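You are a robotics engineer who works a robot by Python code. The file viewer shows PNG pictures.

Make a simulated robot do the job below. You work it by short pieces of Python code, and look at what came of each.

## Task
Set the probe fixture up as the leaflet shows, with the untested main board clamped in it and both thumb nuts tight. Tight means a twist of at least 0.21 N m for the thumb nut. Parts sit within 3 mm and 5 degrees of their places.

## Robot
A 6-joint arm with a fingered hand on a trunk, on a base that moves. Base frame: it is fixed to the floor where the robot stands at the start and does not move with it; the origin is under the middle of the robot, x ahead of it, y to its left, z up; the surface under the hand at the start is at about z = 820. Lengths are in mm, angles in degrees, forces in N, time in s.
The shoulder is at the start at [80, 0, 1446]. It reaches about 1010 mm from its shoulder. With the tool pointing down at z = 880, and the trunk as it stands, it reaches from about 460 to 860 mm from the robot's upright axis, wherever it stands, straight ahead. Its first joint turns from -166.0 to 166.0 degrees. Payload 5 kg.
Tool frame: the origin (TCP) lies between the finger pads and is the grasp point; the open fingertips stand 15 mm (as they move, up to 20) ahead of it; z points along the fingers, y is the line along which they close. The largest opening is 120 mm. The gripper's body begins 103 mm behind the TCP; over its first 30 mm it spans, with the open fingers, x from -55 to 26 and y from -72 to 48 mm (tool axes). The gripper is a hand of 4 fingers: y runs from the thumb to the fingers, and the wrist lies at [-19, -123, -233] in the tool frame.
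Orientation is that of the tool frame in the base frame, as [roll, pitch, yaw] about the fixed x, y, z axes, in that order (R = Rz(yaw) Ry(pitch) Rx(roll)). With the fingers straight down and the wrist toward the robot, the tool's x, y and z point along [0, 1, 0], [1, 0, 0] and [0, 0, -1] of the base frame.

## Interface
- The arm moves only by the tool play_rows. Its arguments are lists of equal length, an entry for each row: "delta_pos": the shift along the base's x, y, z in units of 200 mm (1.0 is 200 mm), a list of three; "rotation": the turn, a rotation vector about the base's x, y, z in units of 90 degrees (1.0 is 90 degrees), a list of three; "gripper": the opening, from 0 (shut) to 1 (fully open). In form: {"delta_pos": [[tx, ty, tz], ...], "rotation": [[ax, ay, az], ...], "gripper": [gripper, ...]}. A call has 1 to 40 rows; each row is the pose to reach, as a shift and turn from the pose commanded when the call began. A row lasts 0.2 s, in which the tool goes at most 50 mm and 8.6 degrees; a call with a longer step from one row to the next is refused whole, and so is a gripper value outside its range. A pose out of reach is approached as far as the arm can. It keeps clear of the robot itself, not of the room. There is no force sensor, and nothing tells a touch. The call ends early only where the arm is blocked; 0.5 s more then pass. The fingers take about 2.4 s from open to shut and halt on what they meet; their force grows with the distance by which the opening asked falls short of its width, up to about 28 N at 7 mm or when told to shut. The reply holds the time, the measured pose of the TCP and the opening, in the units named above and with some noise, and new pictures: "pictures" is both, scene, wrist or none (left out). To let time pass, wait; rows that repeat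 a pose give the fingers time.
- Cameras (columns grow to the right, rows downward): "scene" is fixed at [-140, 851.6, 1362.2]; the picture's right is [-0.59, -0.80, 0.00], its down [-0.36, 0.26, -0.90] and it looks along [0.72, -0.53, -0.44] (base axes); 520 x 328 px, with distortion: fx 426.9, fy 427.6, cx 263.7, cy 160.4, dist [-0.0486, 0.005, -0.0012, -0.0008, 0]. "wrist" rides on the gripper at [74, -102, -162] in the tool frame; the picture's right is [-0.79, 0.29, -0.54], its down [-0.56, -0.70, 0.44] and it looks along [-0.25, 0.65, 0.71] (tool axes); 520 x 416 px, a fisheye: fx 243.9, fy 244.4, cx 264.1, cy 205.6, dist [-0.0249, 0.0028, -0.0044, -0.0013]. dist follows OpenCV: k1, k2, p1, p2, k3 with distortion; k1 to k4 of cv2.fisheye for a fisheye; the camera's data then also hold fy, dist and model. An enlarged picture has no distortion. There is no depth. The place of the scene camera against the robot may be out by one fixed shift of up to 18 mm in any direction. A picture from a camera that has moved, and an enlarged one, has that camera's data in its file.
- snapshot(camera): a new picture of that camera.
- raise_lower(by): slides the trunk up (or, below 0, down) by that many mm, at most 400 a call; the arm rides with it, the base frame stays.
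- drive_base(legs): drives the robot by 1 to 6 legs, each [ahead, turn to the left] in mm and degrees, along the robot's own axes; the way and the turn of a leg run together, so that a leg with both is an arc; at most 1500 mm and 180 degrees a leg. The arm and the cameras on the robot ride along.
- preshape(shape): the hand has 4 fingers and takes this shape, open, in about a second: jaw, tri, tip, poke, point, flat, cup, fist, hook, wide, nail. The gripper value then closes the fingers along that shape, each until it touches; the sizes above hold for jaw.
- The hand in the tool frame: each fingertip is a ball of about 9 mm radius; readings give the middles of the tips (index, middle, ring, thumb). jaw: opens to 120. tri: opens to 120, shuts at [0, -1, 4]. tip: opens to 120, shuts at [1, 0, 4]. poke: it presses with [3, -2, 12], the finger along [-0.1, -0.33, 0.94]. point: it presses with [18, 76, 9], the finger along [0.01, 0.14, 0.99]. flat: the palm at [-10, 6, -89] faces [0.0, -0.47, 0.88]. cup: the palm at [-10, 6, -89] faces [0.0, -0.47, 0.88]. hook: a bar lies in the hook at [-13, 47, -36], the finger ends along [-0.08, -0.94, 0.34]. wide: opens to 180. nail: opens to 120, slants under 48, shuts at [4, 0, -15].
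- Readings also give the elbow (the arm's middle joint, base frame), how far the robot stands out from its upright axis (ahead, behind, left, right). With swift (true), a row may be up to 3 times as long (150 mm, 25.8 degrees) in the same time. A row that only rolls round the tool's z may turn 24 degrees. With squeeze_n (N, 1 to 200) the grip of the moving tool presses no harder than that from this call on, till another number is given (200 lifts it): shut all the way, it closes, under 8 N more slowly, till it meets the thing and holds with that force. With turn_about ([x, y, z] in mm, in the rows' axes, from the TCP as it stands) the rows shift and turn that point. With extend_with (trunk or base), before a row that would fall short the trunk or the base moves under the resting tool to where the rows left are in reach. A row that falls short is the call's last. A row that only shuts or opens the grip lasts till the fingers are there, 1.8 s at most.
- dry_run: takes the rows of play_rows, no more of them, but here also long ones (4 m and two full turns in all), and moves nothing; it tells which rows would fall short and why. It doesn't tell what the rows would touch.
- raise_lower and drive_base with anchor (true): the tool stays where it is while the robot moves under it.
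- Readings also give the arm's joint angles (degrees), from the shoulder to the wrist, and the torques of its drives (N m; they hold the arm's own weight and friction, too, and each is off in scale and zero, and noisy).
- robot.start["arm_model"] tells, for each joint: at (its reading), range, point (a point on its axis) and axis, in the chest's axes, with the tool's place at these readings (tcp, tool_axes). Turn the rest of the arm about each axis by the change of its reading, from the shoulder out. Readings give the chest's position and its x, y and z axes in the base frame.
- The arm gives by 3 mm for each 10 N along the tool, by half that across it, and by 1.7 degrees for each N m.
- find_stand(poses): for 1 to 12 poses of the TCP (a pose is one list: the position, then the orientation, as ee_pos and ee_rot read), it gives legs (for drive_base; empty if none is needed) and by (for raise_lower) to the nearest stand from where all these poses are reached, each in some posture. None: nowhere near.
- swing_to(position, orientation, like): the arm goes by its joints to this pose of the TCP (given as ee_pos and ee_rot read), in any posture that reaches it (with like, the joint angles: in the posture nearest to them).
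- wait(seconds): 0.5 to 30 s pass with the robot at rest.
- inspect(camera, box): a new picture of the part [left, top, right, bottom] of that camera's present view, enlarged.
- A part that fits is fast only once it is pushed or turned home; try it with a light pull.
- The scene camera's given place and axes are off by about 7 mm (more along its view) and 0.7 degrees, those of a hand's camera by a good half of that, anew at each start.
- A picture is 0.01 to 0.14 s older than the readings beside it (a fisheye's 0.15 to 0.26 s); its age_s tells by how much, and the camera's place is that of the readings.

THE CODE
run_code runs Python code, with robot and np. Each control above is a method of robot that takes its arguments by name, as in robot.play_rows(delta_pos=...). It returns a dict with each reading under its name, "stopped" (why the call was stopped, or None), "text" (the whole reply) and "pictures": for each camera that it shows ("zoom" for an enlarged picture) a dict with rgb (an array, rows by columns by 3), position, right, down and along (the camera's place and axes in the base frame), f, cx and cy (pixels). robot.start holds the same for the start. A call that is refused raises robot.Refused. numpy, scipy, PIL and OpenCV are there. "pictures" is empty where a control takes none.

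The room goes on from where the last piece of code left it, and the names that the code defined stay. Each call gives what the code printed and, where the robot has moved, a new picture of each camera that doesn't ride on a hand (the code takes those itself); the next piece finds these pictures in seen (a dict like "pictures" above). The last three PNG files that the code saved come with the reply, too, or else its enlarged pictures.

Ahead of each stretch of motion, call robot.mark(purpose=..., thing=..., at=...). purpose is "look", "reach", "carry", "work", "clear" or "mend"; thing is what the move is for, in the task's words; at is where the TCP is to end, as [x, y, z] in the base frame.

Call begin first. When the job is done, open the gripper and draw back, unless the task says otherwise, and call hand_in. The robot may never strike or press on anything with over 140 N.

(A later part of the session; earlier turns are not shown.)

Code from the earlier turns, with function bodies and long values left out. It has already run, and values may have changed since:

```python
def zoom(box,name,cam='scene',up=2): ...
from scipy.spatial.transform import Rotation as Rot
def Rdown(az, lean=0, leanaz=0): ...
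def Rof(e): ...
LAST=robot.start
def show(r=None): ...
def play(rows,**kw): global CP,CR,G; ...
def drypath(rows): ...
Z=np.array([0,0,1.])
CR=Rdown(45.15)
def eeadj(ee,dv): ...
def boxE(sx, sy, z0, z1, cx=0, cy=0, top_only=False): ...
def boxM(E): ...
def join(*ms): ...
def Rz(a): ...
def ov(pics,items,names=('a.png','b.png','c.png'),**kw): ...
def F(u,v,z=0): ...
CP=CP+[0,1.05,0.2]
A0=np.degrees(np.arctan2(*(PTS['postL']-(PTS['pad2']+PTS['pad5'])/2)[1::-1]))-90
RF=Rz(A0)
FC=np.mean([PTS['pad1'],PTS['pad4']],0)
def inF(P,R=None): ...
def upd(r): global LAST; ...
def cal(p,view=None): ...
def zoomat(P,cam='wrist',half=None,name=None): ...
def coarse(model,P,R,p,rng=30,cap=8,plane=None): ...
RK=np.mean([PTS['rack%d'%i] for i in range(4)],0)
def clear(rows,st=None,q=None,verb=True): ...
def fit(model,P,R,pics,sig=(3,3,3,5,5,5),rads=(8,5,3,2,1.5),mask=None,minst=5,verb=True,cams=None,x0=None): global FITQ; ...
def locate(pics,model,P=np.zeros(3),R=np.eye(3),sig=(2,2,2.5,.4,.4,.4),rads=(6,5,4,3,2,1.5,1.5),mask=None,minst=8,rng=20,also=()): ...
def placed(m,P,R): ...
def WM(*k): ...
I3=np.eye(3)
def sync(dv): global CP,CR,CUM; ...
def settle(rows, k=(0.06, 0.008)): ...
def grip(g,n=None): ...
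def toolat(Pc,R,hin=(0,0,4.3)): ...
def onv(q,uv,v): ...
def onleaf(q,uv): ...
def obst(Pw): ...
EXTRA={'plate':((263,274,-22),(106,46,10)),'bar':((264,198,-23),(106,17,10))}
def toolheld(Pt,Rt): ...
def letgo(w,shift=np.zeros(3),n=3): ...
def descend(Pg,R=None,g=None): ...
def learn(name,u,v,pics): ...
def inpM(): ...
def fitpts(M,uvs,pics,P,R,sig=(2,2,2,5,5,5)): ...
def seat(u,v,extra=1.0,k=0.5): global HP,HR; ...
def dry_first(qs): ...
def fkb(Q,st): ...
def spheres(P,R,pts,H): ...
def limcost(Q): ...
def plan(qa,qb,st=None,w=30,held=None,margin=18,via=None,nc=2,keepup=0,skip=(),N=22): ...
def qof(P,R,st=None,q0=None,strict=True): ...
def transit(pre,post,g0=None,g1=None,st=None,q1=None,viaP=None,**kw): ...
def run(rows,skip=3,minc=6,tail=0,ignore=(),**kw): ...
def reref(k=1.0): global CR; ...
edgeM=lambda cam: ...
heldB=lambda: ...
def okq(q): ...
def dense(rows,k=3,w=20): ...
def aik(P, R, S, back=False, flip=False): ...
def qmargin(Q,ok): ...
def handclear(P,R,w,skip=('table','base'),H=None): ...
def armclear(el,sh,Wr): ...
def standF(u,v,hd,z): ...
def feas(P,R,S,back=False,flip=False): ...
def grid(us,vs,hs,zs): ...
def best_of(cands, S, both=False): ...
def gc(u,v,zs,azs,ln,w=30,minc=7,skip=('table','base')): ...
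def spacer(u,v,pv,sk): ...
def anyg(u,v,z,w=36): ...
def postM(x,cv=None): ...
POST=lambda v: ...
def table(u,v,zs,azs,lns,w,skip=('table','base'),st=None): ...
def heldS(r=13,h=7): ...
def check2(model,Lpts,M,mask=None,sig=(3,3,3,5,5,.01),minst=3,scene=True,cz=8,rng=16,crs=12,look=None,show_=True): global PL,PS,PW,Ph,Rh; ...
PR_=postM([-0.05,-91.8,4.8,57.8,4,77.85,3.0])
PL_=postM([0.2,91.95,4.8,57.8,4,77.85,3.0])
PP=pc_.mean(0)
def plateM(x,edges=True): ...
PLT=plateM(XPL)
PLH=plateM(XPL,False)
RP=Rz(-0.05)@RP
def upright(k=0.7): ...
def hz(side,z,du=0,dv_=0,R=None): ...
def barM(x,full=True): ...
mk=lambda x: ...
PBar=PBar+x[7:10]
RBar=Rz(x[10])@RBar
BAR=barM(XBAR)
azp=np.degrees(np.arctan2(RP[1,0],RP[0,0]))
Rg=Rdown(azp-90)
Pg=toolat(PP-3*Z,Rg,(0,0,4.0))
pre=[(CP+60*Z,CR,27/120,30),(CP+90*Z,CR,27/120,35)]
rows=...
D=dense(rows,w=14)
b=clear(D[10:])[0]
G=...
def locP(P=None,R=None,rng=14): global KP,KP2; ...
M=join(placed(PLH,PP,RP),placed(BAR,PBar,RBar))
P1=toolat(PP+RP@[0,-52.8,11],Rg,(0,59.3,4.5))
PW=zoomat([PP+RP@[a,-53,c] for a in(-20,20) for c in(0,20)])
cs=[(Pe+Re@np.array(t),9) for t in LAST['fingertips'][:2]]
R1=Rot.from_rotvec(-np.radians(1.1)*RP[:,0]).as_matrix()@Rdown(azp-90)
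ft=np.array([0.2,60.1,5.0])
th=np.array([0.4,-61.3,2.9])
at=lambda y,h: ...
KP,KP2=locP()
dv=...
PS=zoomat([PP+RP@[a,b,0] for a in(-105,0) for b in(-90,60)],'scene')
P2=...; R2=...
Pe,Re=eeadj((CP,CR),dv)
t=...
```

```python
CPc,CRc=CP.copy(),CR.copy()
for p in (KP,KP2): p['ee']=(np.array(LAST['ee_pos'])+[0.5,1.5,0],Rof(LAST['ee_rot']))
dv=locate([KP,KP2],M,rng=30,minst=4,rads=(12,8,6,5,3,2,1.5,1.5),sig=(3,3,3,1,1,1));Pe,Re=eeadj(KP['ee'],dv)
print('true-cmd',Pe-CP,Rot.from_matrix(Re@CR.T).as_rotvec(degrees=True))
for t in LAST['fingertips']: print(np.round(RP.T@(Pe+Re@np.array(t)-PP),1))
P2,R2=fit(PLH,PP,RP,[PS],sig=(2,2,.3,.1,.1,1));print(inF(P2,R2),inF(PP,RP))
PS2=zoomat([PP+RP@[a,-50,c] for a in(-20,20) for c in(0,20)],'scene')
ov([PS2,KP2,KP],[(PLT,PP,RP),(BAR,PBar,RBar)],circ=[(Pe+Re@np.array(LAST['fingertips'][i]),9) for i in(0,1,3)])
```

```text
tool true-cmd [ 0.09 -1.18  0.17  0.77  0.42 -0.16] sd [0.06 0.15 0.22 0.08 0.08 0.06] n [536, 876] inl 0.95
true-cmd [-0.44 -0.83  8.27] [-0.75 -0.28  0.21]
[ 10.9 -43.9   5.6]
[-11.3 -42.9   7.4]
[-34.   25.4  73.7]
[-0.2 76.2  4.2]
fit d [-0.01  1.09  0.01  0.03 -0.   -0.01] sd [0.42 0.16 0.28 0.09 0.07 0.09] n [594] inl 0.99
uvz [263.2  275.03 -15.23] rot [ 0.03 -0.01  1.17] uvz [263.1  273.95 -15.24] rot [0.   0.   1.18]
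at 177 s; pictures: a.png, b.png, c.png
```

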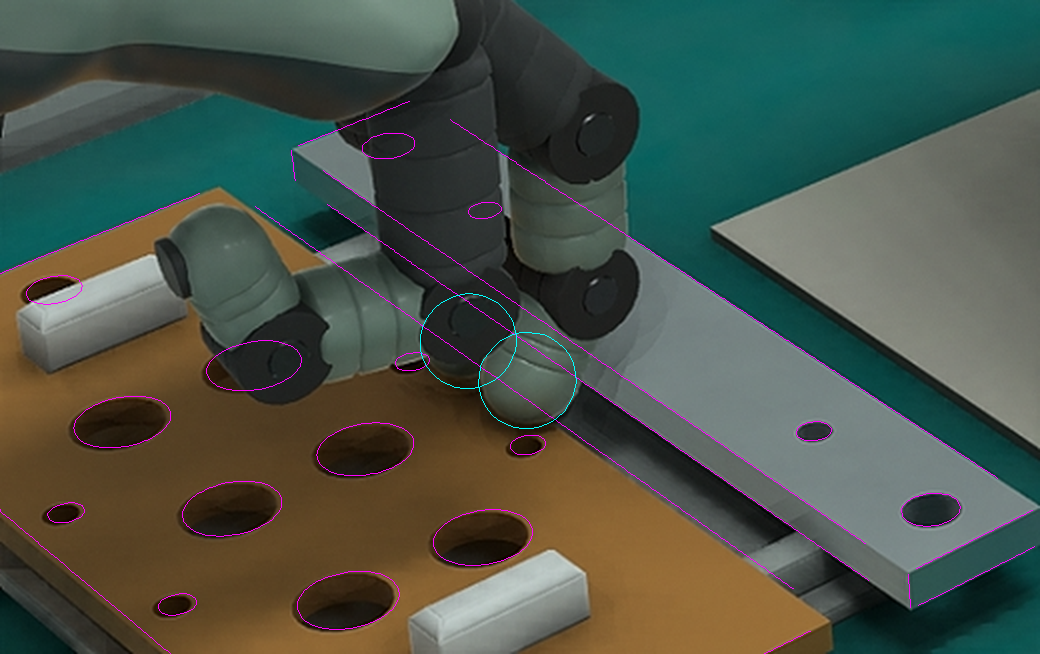

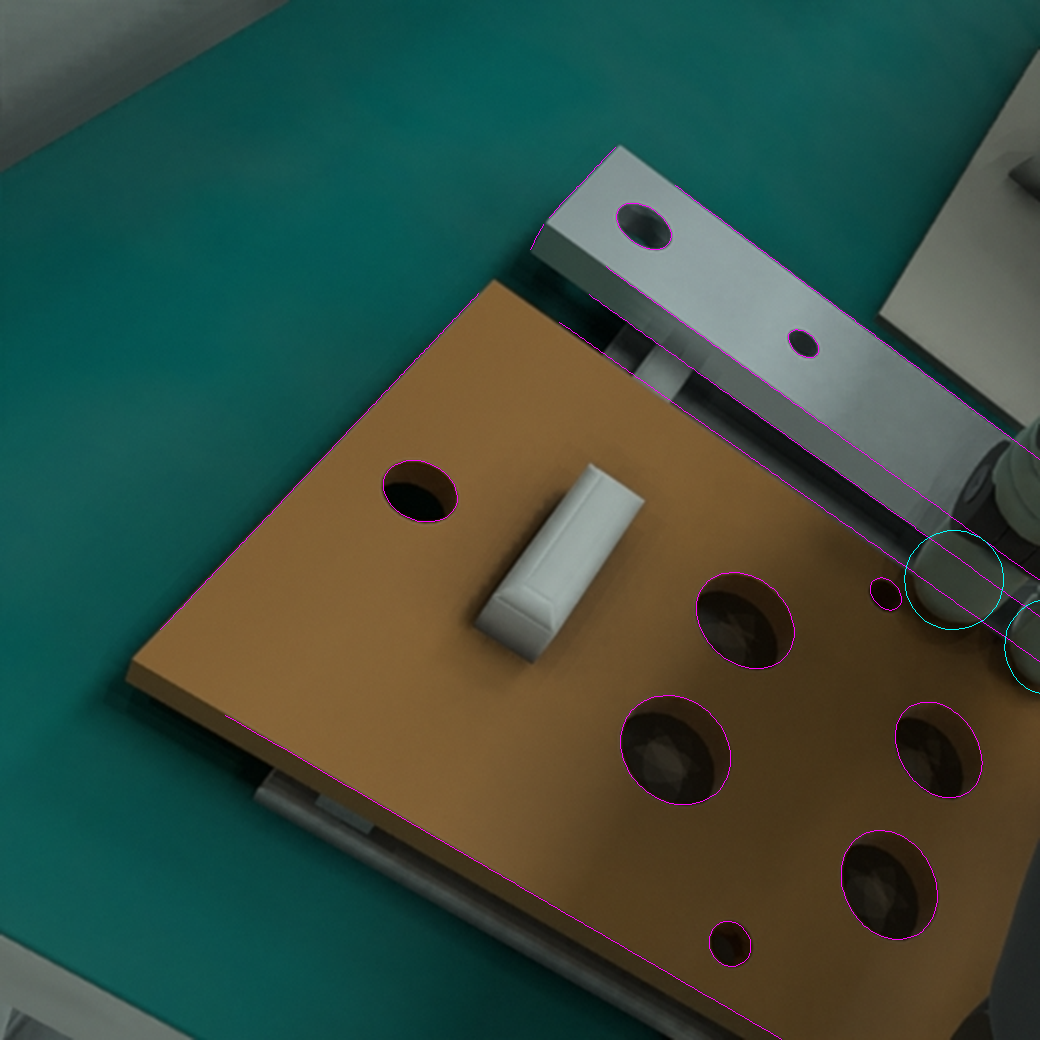

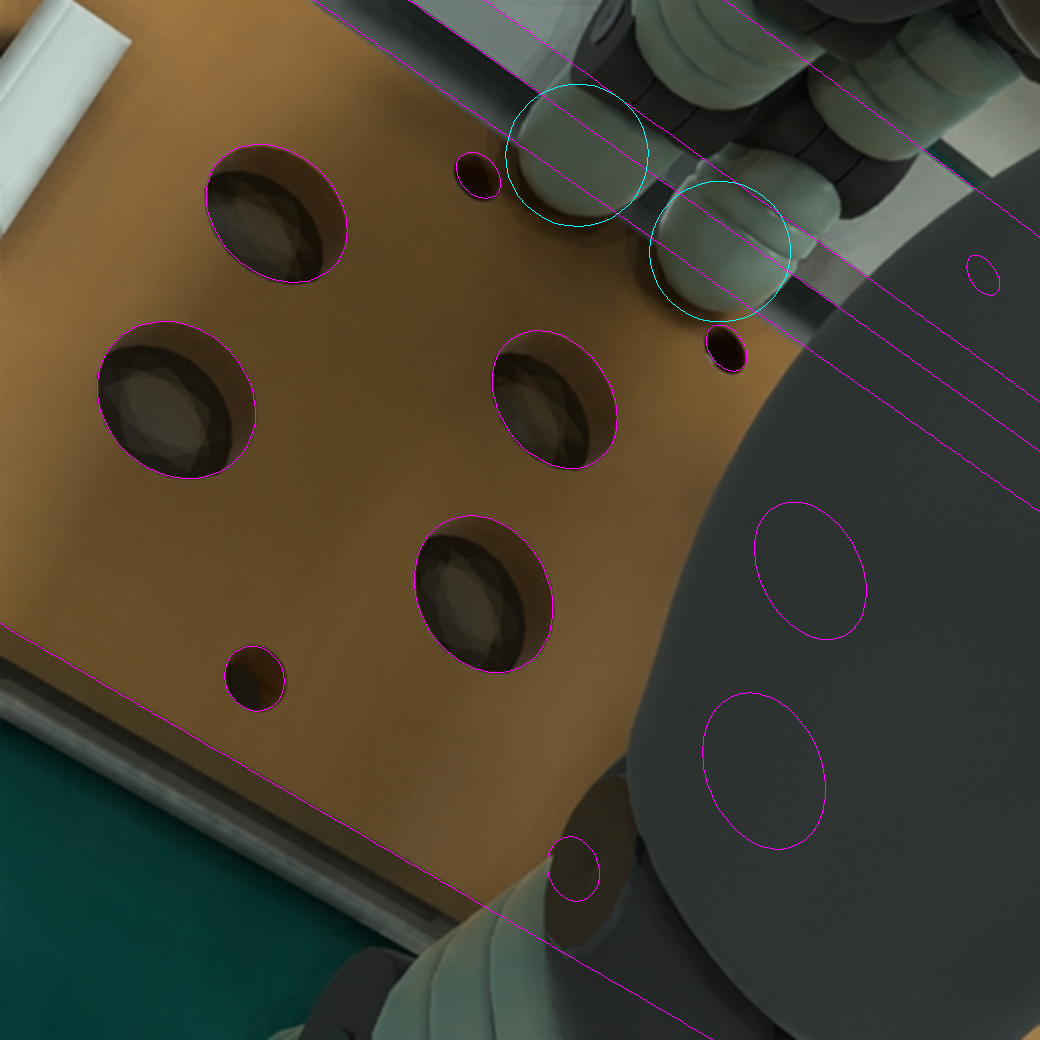

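```python
robot.mark(purpose='mend',thing='orange plate',at=[float(x) for x in CP+8*RP[:,1]])
play(settle([(CP+d*RP[:,1]+dz*Z,CR,G) for d,dz in((2,0),(5.5,1),(8,2))]))
PS=zoomat([PP+RP@[a,b,0] for a in(-105,0) for b in(-90,60)],'scene')
P2,R2=fit(PLH,PP+RP@[0,5,0],RP,[PS],sig=(1,5,.1,.1,.1,3),rads=(12,8,6,4,3,2,1.5),x0=np.r_[coarse(PLH,PP+RP@[0,5,0],RP,PS,rng=20,plane=True)-PP-RP@[0,5,0],0,0,0]);print(inF(P2,R2),RP.T@(P2-PP))
ov([PS],[(PLT,P2,R2),(BAR,PBar,RBar)])
```

```text
t 178.5 stop None pos [645.8, 585.1, 847.2] err [-0.65 -2.39  4.8 ] rerr [-1.55 -0.5   0.27] w 98.5
  q [42.2, 51.8, 0.0, 19.7, -33.5, -93.4, 125.1] tq [-3.37, 26.9, 0.76, 7.89, 0.88, 0.46, 0.04] chest [77.7, 235.1, 1440.8] tips [[11.1, 59.2, 3.5], [-11.6, 61.5, 5.3], [-33.3, -8.4, -65.0], [0.4, -61.3, 2.9]]
fit d [-0.16  2.53 -0.    0.03 -0.   -0.26] sd [0.17 0.08 0.1  0.09 0.06 0.09] n [589] inl 0.99
uvz [263.09 281.48 -15.24] rot [ 0.03 -0.01  0.93] [ 0.15  7.53 -0.  ]
at 179 s; pictures: scene, a.png
```

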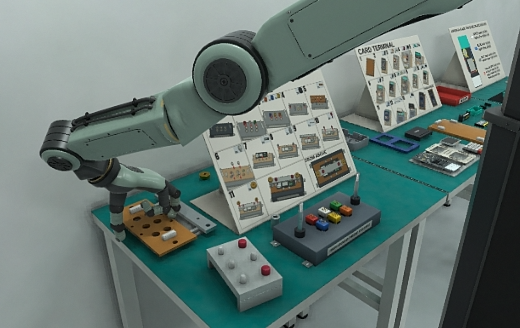

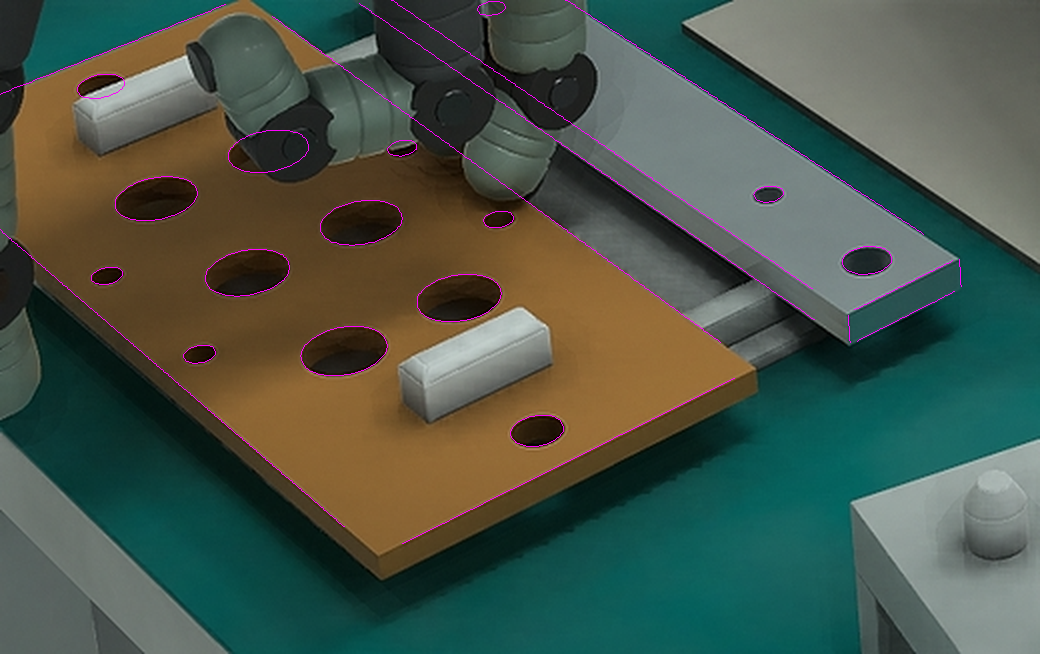

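```python
PP0=PP.copy();PP,RP=np.r_[P2[:2],PP[2]],Rz(np.degrees(np.arctan2(R2[1,0],R2[0,0])));azp=np.degrees(np.arctan2(RP[1,0],RP[0,0]))
R1=Rot.from_rotvec(-np.radians(1.0)*RP[:,0]).as_matrix()@Rdown(azp-90)
at=lambda y,h,w:(toolat(PP+RP@[0,y,h],R1,(0,-0.5,4.2)),R1,w/120)
robot.mark(purpose='reach',thing='orange plate',at=[float(x) for x in at(0,-3,0)[0]])
play(settle([(CP+8*Z,CR,G),at(11,11,97),at(3,11.5,92),at(0,10.5,89)]))
M=join(placed(PLH,PP,RP),placed(BAR,PBar,RBar))
dv=locate(locP(),M,rng=14,minst=4,rads=(6,5,3,2,1.5,1.5));Pe,Re=eeadj((CP,CR),dv)
for t in LAST['fingertips']: print(np.round(RP.T@(Pe+Re@np.array(t)-PP),1))
PS=zoomat([PP+RP@[a,b,c] for a in(-20,20) for b in (-55,60) for c in(0,20)],'scene')
ov([PS,KP],[(M,np.zeros(3),I3)],circ=[(Pe+Re@np.array(LAST['fingertips'][i]),7.5) for i in(0,1,3)])
```

```text
t 180.4 stop None pos [647.9, 568.7, 853.8] err [-0.64 -2.24 -0.46] rerr [-0.14 -0.52 -0.07] w 87.2
  q [43.8, 44.8, 0.0, 35.8, -33.3, -99.4, 119.6] tq [-2.0, 30.35, 0.52, 8.93, -1.21, -0.71, 0.2] chest [78.4, 234.8, 1440.2] tips [[12.2, 54.3, 4.0], [-10.7, 54.2, 4.7], [-33.2, -7.4, -66.4], [-0.2, -54.2, 2.9]]
tool true-cmd [-0.16 -0.99  0.63  0.14 -0.21 -0.17] sd [0.39 0.45 0.72 0.23 0.24 0.23] n [68, 465] inl 0.98
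[ 11.8 -55.8  12.2]
[-11.1 -55.6  11.4]
[-33.7   7.1  81.5]
[-0.3 52.8 11.6]
at 180 s; pictures: scene, a.png, b.png
```

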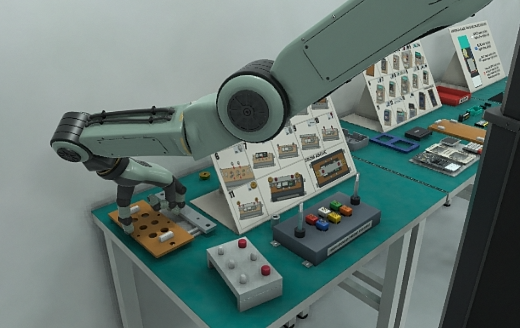

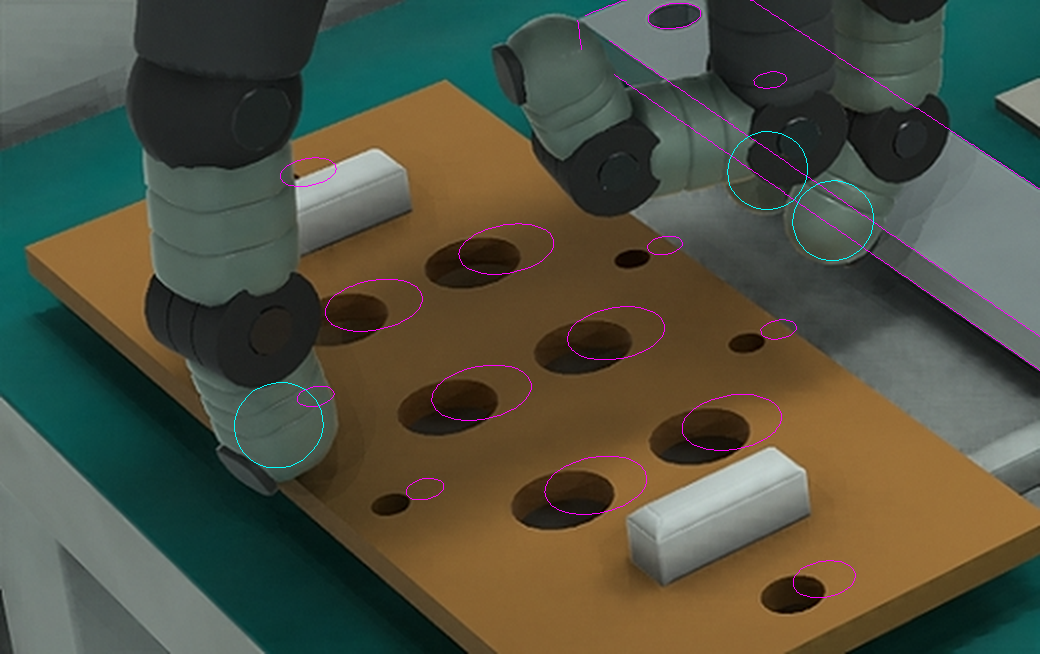

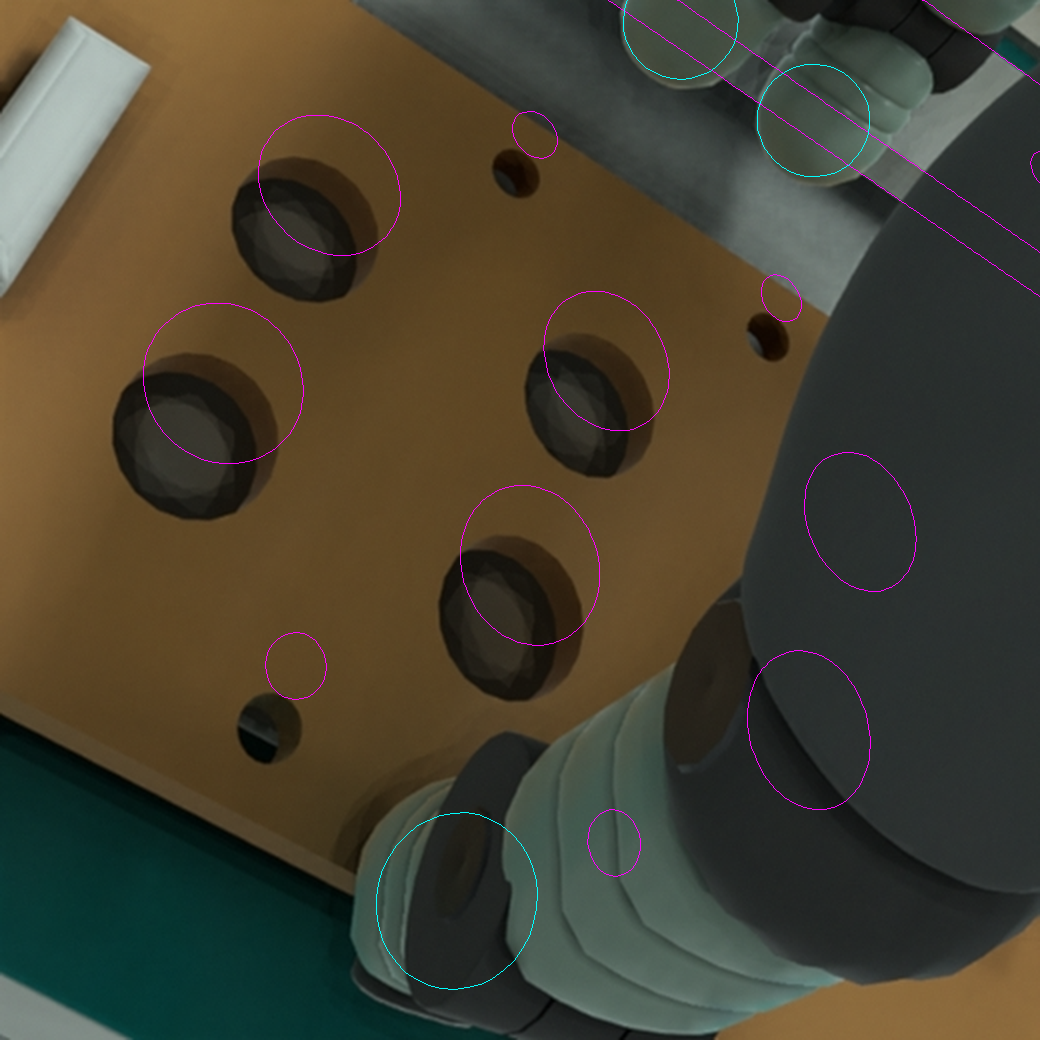

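```python
P2,R2=fit(PLH,PP+RP@[0,7,0],RP,[PS],sig=(2,5,.1,.1,.1,3),rads=(12,8,6,4,3,2,1.5));print(inF(P2,R2),RP.T@(P2-PP))
PP,RP=np.r_[P2[:2],PP[2]],Rz(np.degrees(np.arctan2(R2[1,0],R2[0,0])));azp=np.degrees(np.arctan2(RP[1,0],RP[0,0]))
M=join(placed(PLH,PP,RP),placed(BAR,PBar,RBar))
dv=locate([KP,KP2],M,rng=14,minst=4,rads=(6,5,3,2,1.5,1.5));Pe,Re=eeadj((CP,CR),dv)
for t in LAST['fingertips']: print(np.round(RP.T@(Pe+Re@np.array(t)-PP),1))
ov([PS,KP2],[(M,np.zeros(3),I3)],circ=[(Pe+Re@np.array(LAST['fingertips'][i]),7.5) for i in(0,1,3)])
R1=Rot.from_rotvec(-np.radians(0.8)*RP[:,0]).as_matrix()@Rdown(azp-90);print(qof(*at(0,-3,0)[:2]).round())
```

```text
fit d [ 0.25 -0.1   0.    0.03  0.01  0.35] sd [0.16 0.08 0.1  0.08 0.06 0.08] n [589] inl 1.00
uvz [263.22 288.36 -15.24] rot [0.03 0.01 1.27] [0.24 6.87 0.  ]
tool true-cmd [-0.11 -0.66  0.43 -0.16 -0.22 -0.18] sd [0.05 0.1  0.19 0.08 0.08 0.05] n [464, 870] inl 0.98
[ 11.2 -62.4  12.3]
[-11.7 -62.1  11.5]
[-33.8   1.1  81.3]
[-0.2 46.2 11.1]
[ 43.  49.   0.  25. -32. -94. 123.]
at 180 s; pictures: a.png, b.png
```

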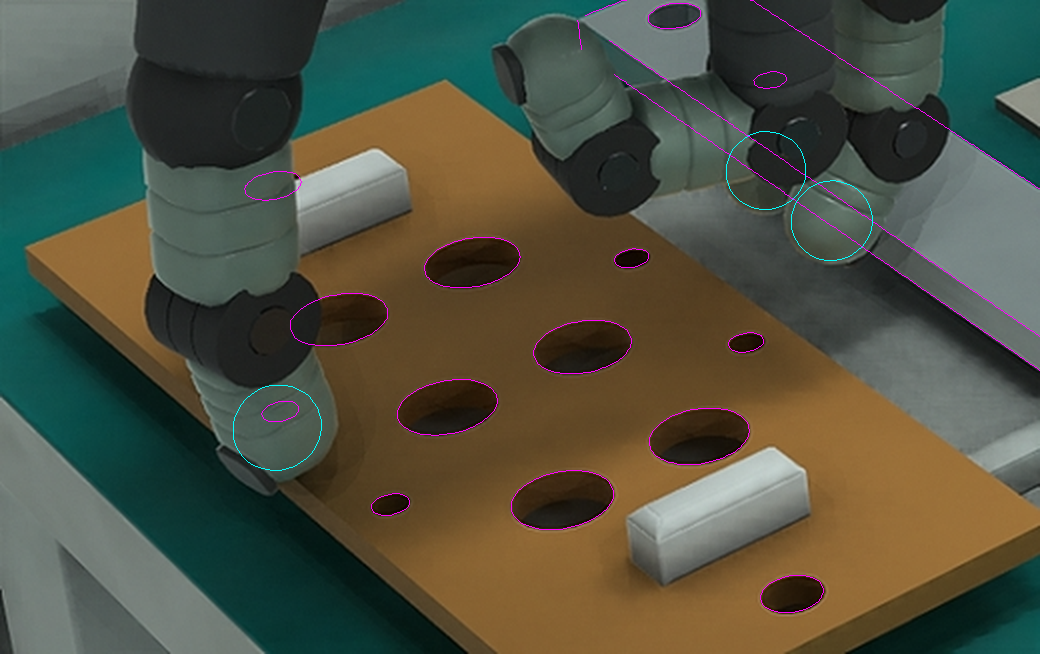

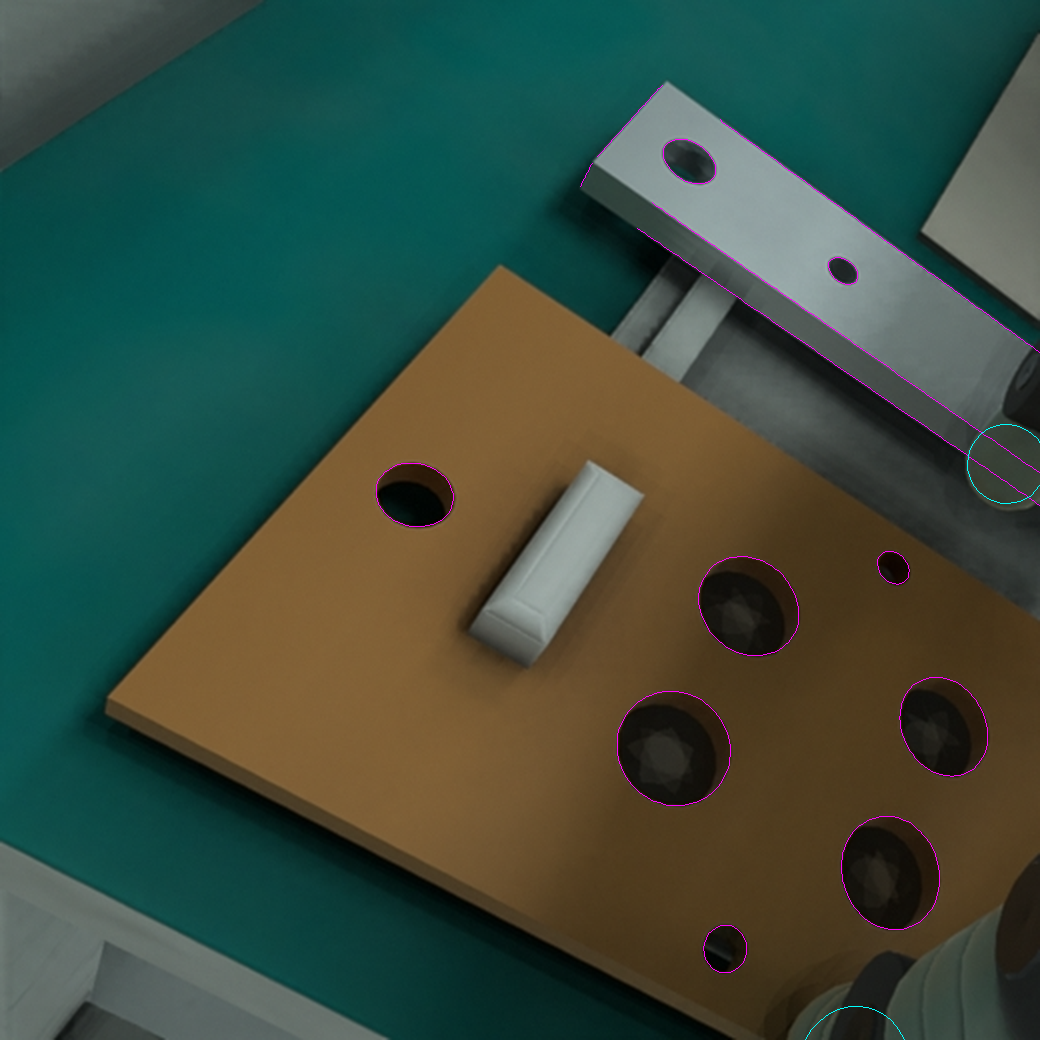

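```python
sync(dv)
at=lambda y,h,w:(toolat(PP+RP@[0,y,h],R1,(0,-0.2,3.9)),R1,w/120)
play(settle([at(-4,11,93),at(-0.5,9.5,95),at(0,4,95),at(0,-1,95),at(0,-3.2,95)]))
dv=locate(locP(),M,rng=14,minst=4,rads=(6,5,3,2,1.5,1.5));Pe,Re=eeadj((CP,CR),dv)
for t in LAST['fingertips']: print(np.round(RP.T@(Pe+Re@np.array(t)-PP),1))
PS=zoomat([PP+RP@[a,b,c] for a in(-20,20) for b in (-55,60) for c in(0,20)],'scene')
ov([PS,KP],[(M,np.zeros(3),I3)],circ=[(Pe+Re@np.array(LAST['fingertips'][i]),7.5) for i in(0,1,3)])
```

```text
t 181.9 stop None pos [647.7, 577.2, 840.2] err [-0.24 -0.87 -0.06] rerr [ 0.12 -0.19  0.18] w 92.6
  q [43.3, 48.1, 0.0, 27.0, -32.5, -94.8, 122.4] tq [-1.66, 29.9, 0.71, 9.23, -1.15, -0.93, 0.1] chest [78.4, 234.8, 1440.2] tips [[11.6, 56.1, 4.2], [-10.4, 57.5, 4.9], [-32.6, -8.5, -64.5], [0.2, -57.0, 3.4]]
tool true-cmd [-0.06  0.36  0.64 -0.07  0.07 -0.02] sd [0.05 0.13 0.19 0.07 0.08 0.05] n [433, 864] inl 0.99
[ 11.6 -55.9  -2. ]
[-10.4 -57.3  -2.7]
[-32.5   9.7  65.7]
[ 0.2 57.2 -2.9]
at 182 s; pictures: scene, a.png, b.png
```

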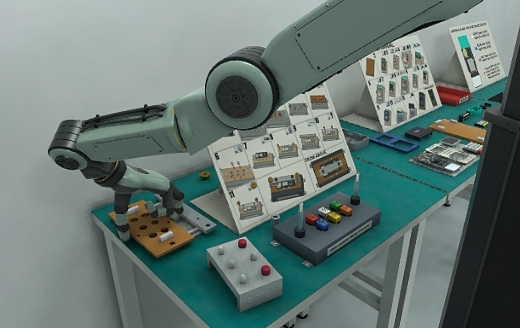

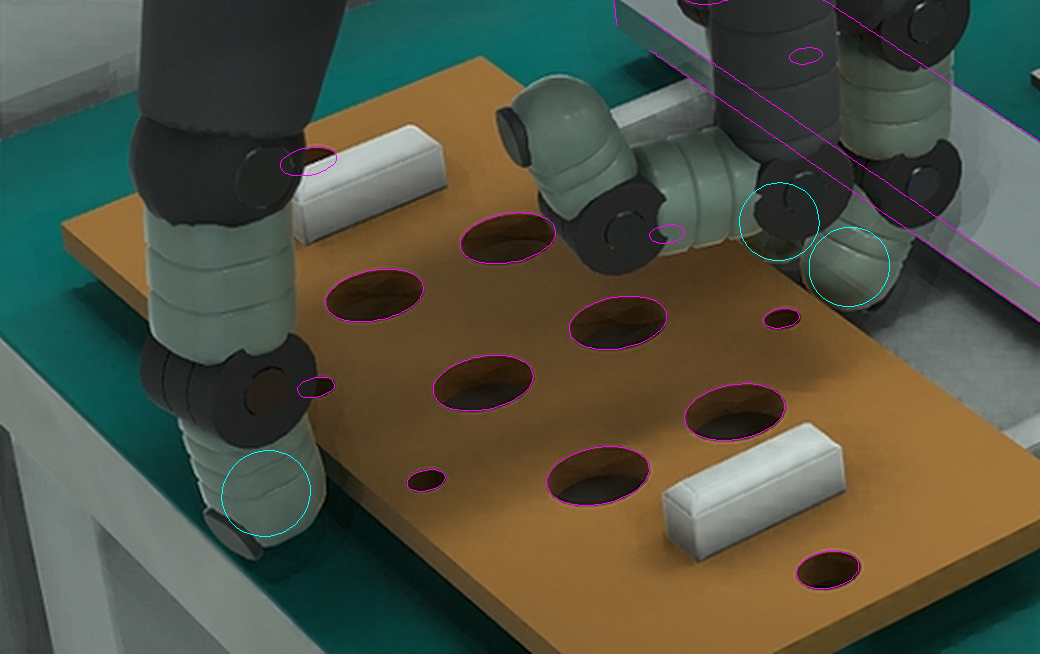

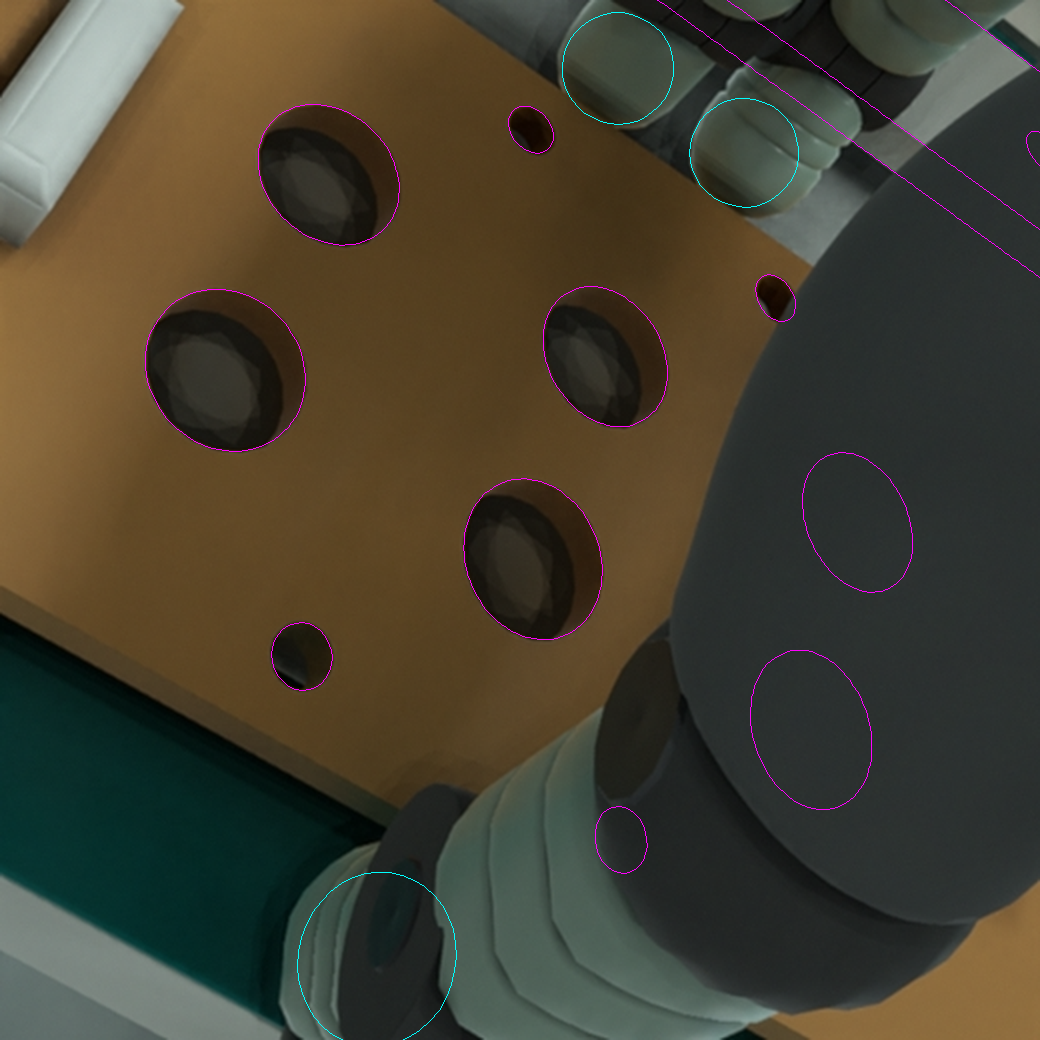

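```python
sync(dv);P1=at(0,-3.9,0)[0]
play([(P1,R1,92/120)]);grip(0,20)
HP=CR.T@(PP-CP);HR=CR.T@RP
robot.mark(purpose='carry',thing='orange plate',at=[float(x) for x in F(0,0,17)])
play(settle([(CP+z*Z,CR,0) for z in(3,9,18,26,30)]))
P,R=CP+CR@HP,CR@HR
KP,KP2=locP(P,R);KB2=zoomat([PBar+RBar@[a,b,0] for a in(30,105) for b in(-15,15)])
PS=zoomat([P+R@[a,b,0] for a in(-105,105) for b in(-45,45)],'scene')
Pa_,Ra_=fit(PLT,P,R,[KP,KP2],sig=(3,3,3,4,4,4),rads=(14,10,6,4,3,2,1.5),x0=np.r_[coarse(PLH,P,R,KP,rng=25)-P,0,0,0]);print('wrist',inF(Pa_,Ra_))
Pb_,Rb_=fit(PLT,Pa_,Ra_,[PS],sig=(3,3,3,2,2,2),rads=(6,4,3,2,1.5));print('scene',inF(Pb_,Rb_))
ov([PS,KP2,KP],[(PLT,Pa_,Ra_)])
```

```text
t 182.5 stop None pos [648.0, 576.7, 840.0] err [ 0.06 -1.37  0.44] rerr [ 0.12 -0.19  0.18] w 90.9
  q [43.3, 48.4, 0.0, 26.1, -32.5, -94.4, 122.7] tq [-2.07, 29.9, 0.59, 9.24, -1.14, -0.87, 0.12] chest [78.5, 234.8, 1440.2] tips [[12.9, 54.5, 4.5], [-11.2, 56.3, 4.6], [-32.6, -8.5, -64.5], [0.2, -57.0, 3.4]]
t 183.4 stop None pos [647.9, 576.9, 840.1] err [-0.04 -1.17  0.54] rerr [ 0.12 -0.19  0.28] w 85.2
  q [43.3, 48.4, 0.0, 26.2, -32.5, -94.4, 122.7] tq [-1.64, 29.9, 0.53, 8.99, -1.16, -0.95, 0.11] chest [78.3, 234.9, 1440.2] tips [[11.0, 50.1, 4.8], [-11.3, 51.4, 5.3], [-33.2, -7.9, -68.0], [-0.3, -53.3, 4.4]]
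t 185.0 stop None pos [647.5, 576.4, 869.8] err [-0.44 -1.67  0.24] rerr [ 0.12 -0.19  0.18] w 82.4
  q [43.4, 44.6, 0.0, 38.8, -33.2, -101.8, 117.8] tq [-1.93, 31.39, 0.77, 9.55, -1.36, -0.74, 0.2] chest [78.5, 234.8, 1440.2] tips [[11.6, 51.1, 5.1], [-11.3, 51.4, 5.3], [-33.1, -4.7, -78.0], [0.1, -51.6, 2.6]]
fit d [-0.3  -0.53 -0.45  0.08 -0.26  0.26] sd [0.03 0.09 0.14 0.1  0.13 0.06] n [506, 730] inl 0.99
wrist uvz [262.87 287.86  14.31] rot [ 0.05 -0.27  1.53]
fit d [-0.85 -0.25 -0.47  0.08  0.06  0.08] sd [1.11 0.39 0.73 0.11 0.07 0.07] n [1083] inl 0.99
scene uvz [262.   287.7   13.84] rot [ 0.14 -0.21  1.61]
at 185 s; pictures: scene, a.png, b.png, c.png
```

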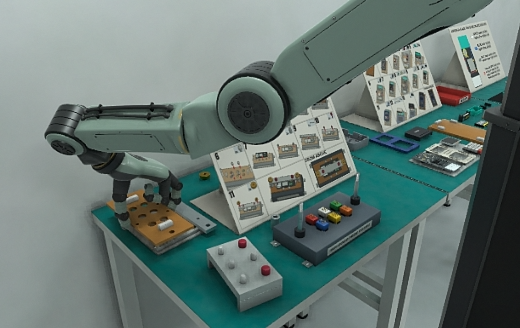

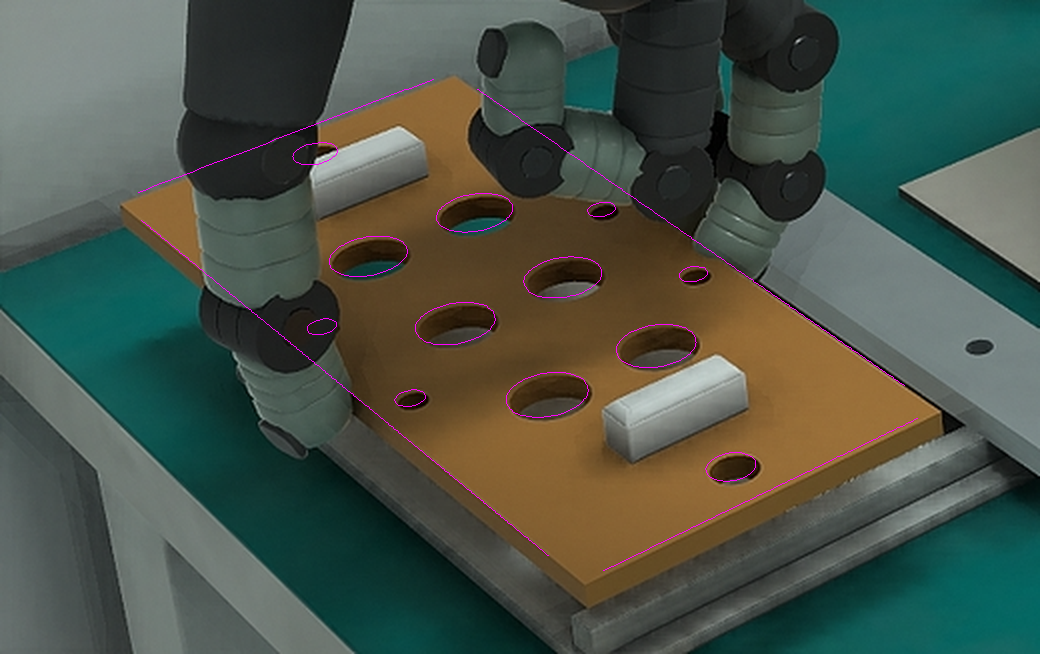

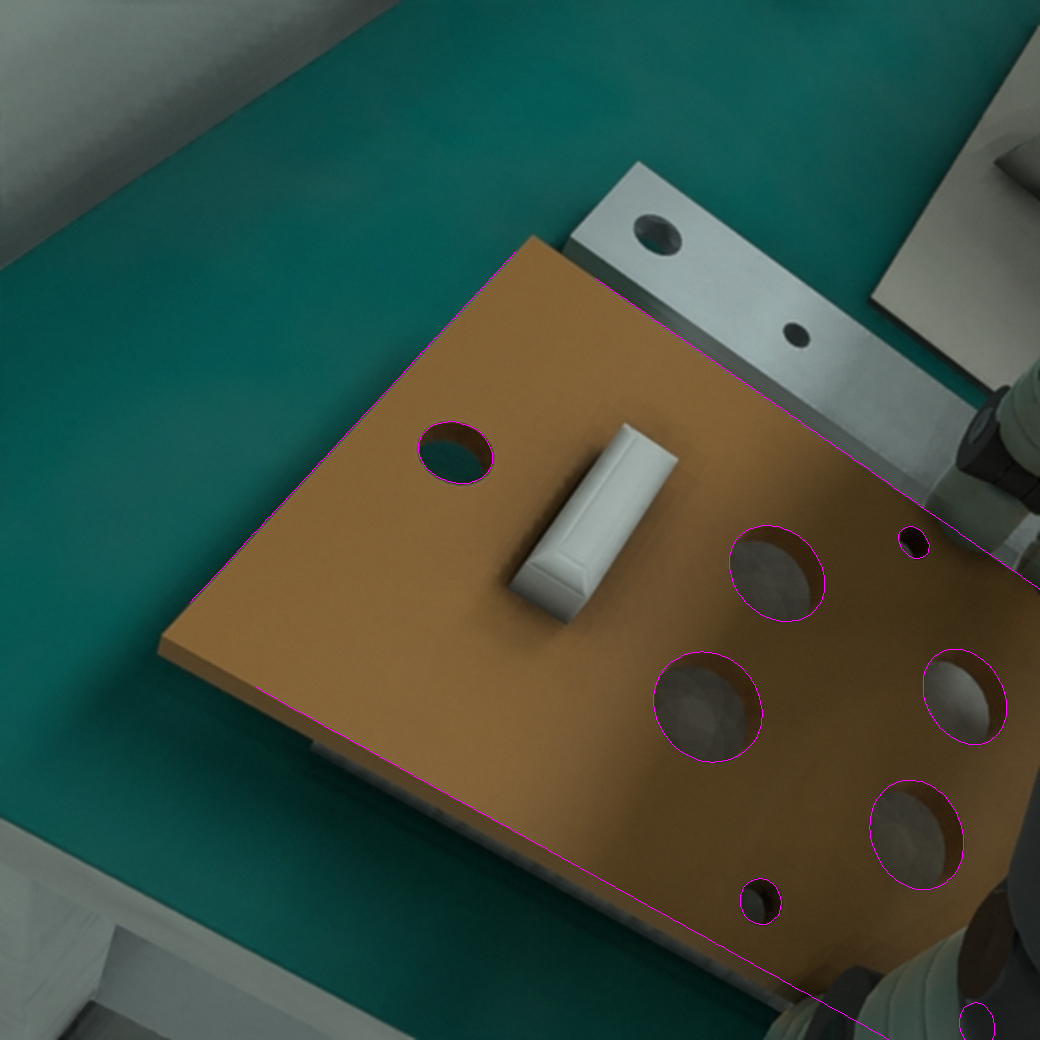

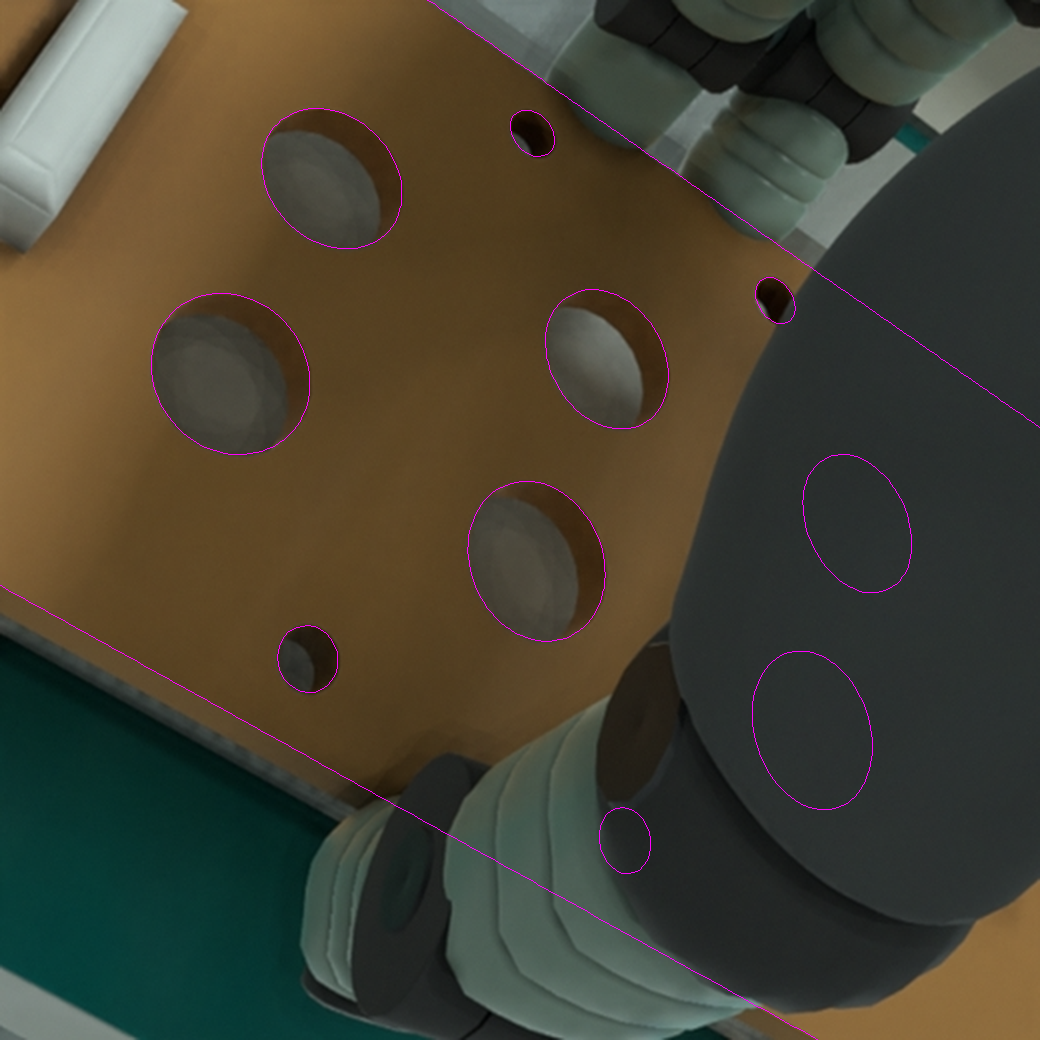

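```python
HP=CR.T@(Pa_-CP);HR=CR.T@Ra_
for k in('plate','stop','stop2'): EXTRA.pop(k)
EXTRA['stand']=((263,252,-27),(88,70,6));EXTRA['pins']=(tuple(RF.T@(RK-FC)+[0,0,8]),(62,36,10))
def heldbox(sx,sy,z,r,nx=7,ny=3): return np.array([np.r_[HP+HR@[a,b,z],r] for a in np.linspace(-sx/2,sx/2,nx) for b in np.linspace(-sy/2,sy/2,ny)])
def clearH(rows,Hs):
    out={}
    for i,(P,R,g) in enumerate(rows):
        for k,d in obst(Hs[:,:3]@R.T+P).items():
            m=float((d-Hs[:,3]).min())
            if m<out.get(k,(1e9,))[0]: out[k]=(round(m,1),i)
    return {k:v for k,v in out.items() if v[0]<30}
RT=Rz(A0+89.92);PC=lambda z:F(0.07,0.07,z)
P3,R3=toolheld(PC(89),RT);Hs=heldbox(204,84,-3,4,15,5)
rows=settle(transit([],[(P3+12*Z,R3,0,20),(P3,R3,0,10)],0,0,held=Hs,viaP=[toolheld(F(140,290,80),Rz(A0+25)),toolheld(F(20,150,125),Rz(A0+65))],N=34,margin=22,keepup=0.1,w=85))
t=drypath(rows);print(len(rows),t);D=dense(rows,w=85);b=clear(D);print(clearH(D,Hs))
print(drypath(rows+[(P3-z*Z,R3,0) for z in(20,40,60,70)]))
for (P,R,g),q in zip(rows[::2],b[1][2::6]): print(inF(P+R@HP,R@HR),q.round())
```

```text
plan cost 352.8 lim 0.0 len 429.0 {'leaf': 21.8, 'postL': 16.7, 'postR': 15.1}
16 every row is in reach
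clear {'leaf': (20.8, 15, 4), 'postL': (20.0, 28, 15), 'bar': (24.8, 0, 0), 'stand': (25.4, 0, 0)} ikerr 0.0001 qend [102. -20.   0. 139.  16. -84. -24.] J6 min -111.0
{'postL': (0.8, 47), 'postR': (0.9, 47), 'pins': (25.6, 8)}
every row is in reach
uvz [251.84 285.99  21.09] rot [-0.65  0.41  5.34] [  43.   41.    0.   47.  -35. -105.  112.]
uvz [190.2  263.71  52.9 ] rot [-1.07  1.4  21.1 ] [  40.   24.    0.   81.  -40. -111.   89.]
uvz [132.97 219.98  83.43] rot [ 0.17  0.55 36.89] [  42.   10.    0.  108.  -40. -110.   69.]
uvz [ 92.75 165.64 106.77] rot [ 0.58  0.3  52.73] [  48.   -1.    0.  126.  -34. -103.   49.]
uvz [ 59.07 104.19 116.35] rot [ 0.52  1.75 68.53] [ 62. -10.   0. 137. -20. -95.  26.]
uvz [ 19.28  32.72 107.53] rot [ 0.95  2.23 84.15] [ 87. -17.   0. 141.   3. -88.  -7.]
uvz [ 0.07  0.07 93.91] rot [ 0.    0.   89.92] [102. -20.   0. 139.  16. -85. -24.]
uvz [ 0.07  0.07 89.04] rot [ 0.    0.   89.92] [102. -20.   0. 139.  16. -84. -24.]
at 185 s; pictures: scene
```

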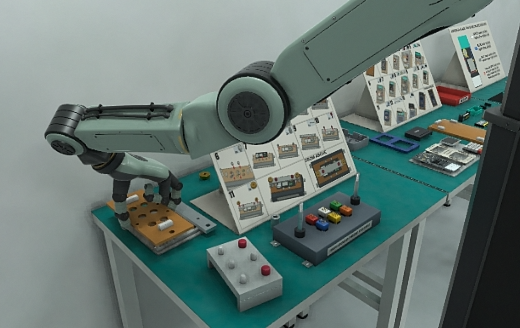

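```python
play(rows)
P,R=CP+CR@HP,CR@HR
w_=zoom([0,0,520,416],'a.png','wrist');cal(w_)
BASE=boxM(boxE(120,220,-33,0,top_only=True))
ov([w_],[(PLT,P,R),(join(PL_,PR_,BASE),FC,RF)])
SL=zoomat([F(0,92,60),F(0,92,100),F(0,50,89)],'scene');SR=zoomat([F(0,-92,60),F(0,-92,100),F(0,-50,89)],'scene')
ov([SL,SR],[(PLT,P,R),(join(PL_,PR_),FC,RF)],names=['b.png','c.png'])
```

```text
t 188.9 stop None pos [415.0, 264.0, 942.8] err [-0.11 -0.96 -1.44] rerr [ 0.08 -0.14  0.3 ] w 83.8
  q [102.2, -19.8, 0.0, 138.6, 16.8, -84.4, -24.6] tq [-1.86, 5.19, 0.74, 11.32, 0.71, 1.19, 0.24] chest [78.3, 234.7, 1440.2] tips [[11.6, 51.1, 5.1], [-11.5, 50.9, 5.0], [-33.1, -4.7, -78.0], [0.0, -51.3, 4.3]]
at 189 s; pictures: scene, a.png, b.png, c.png
```

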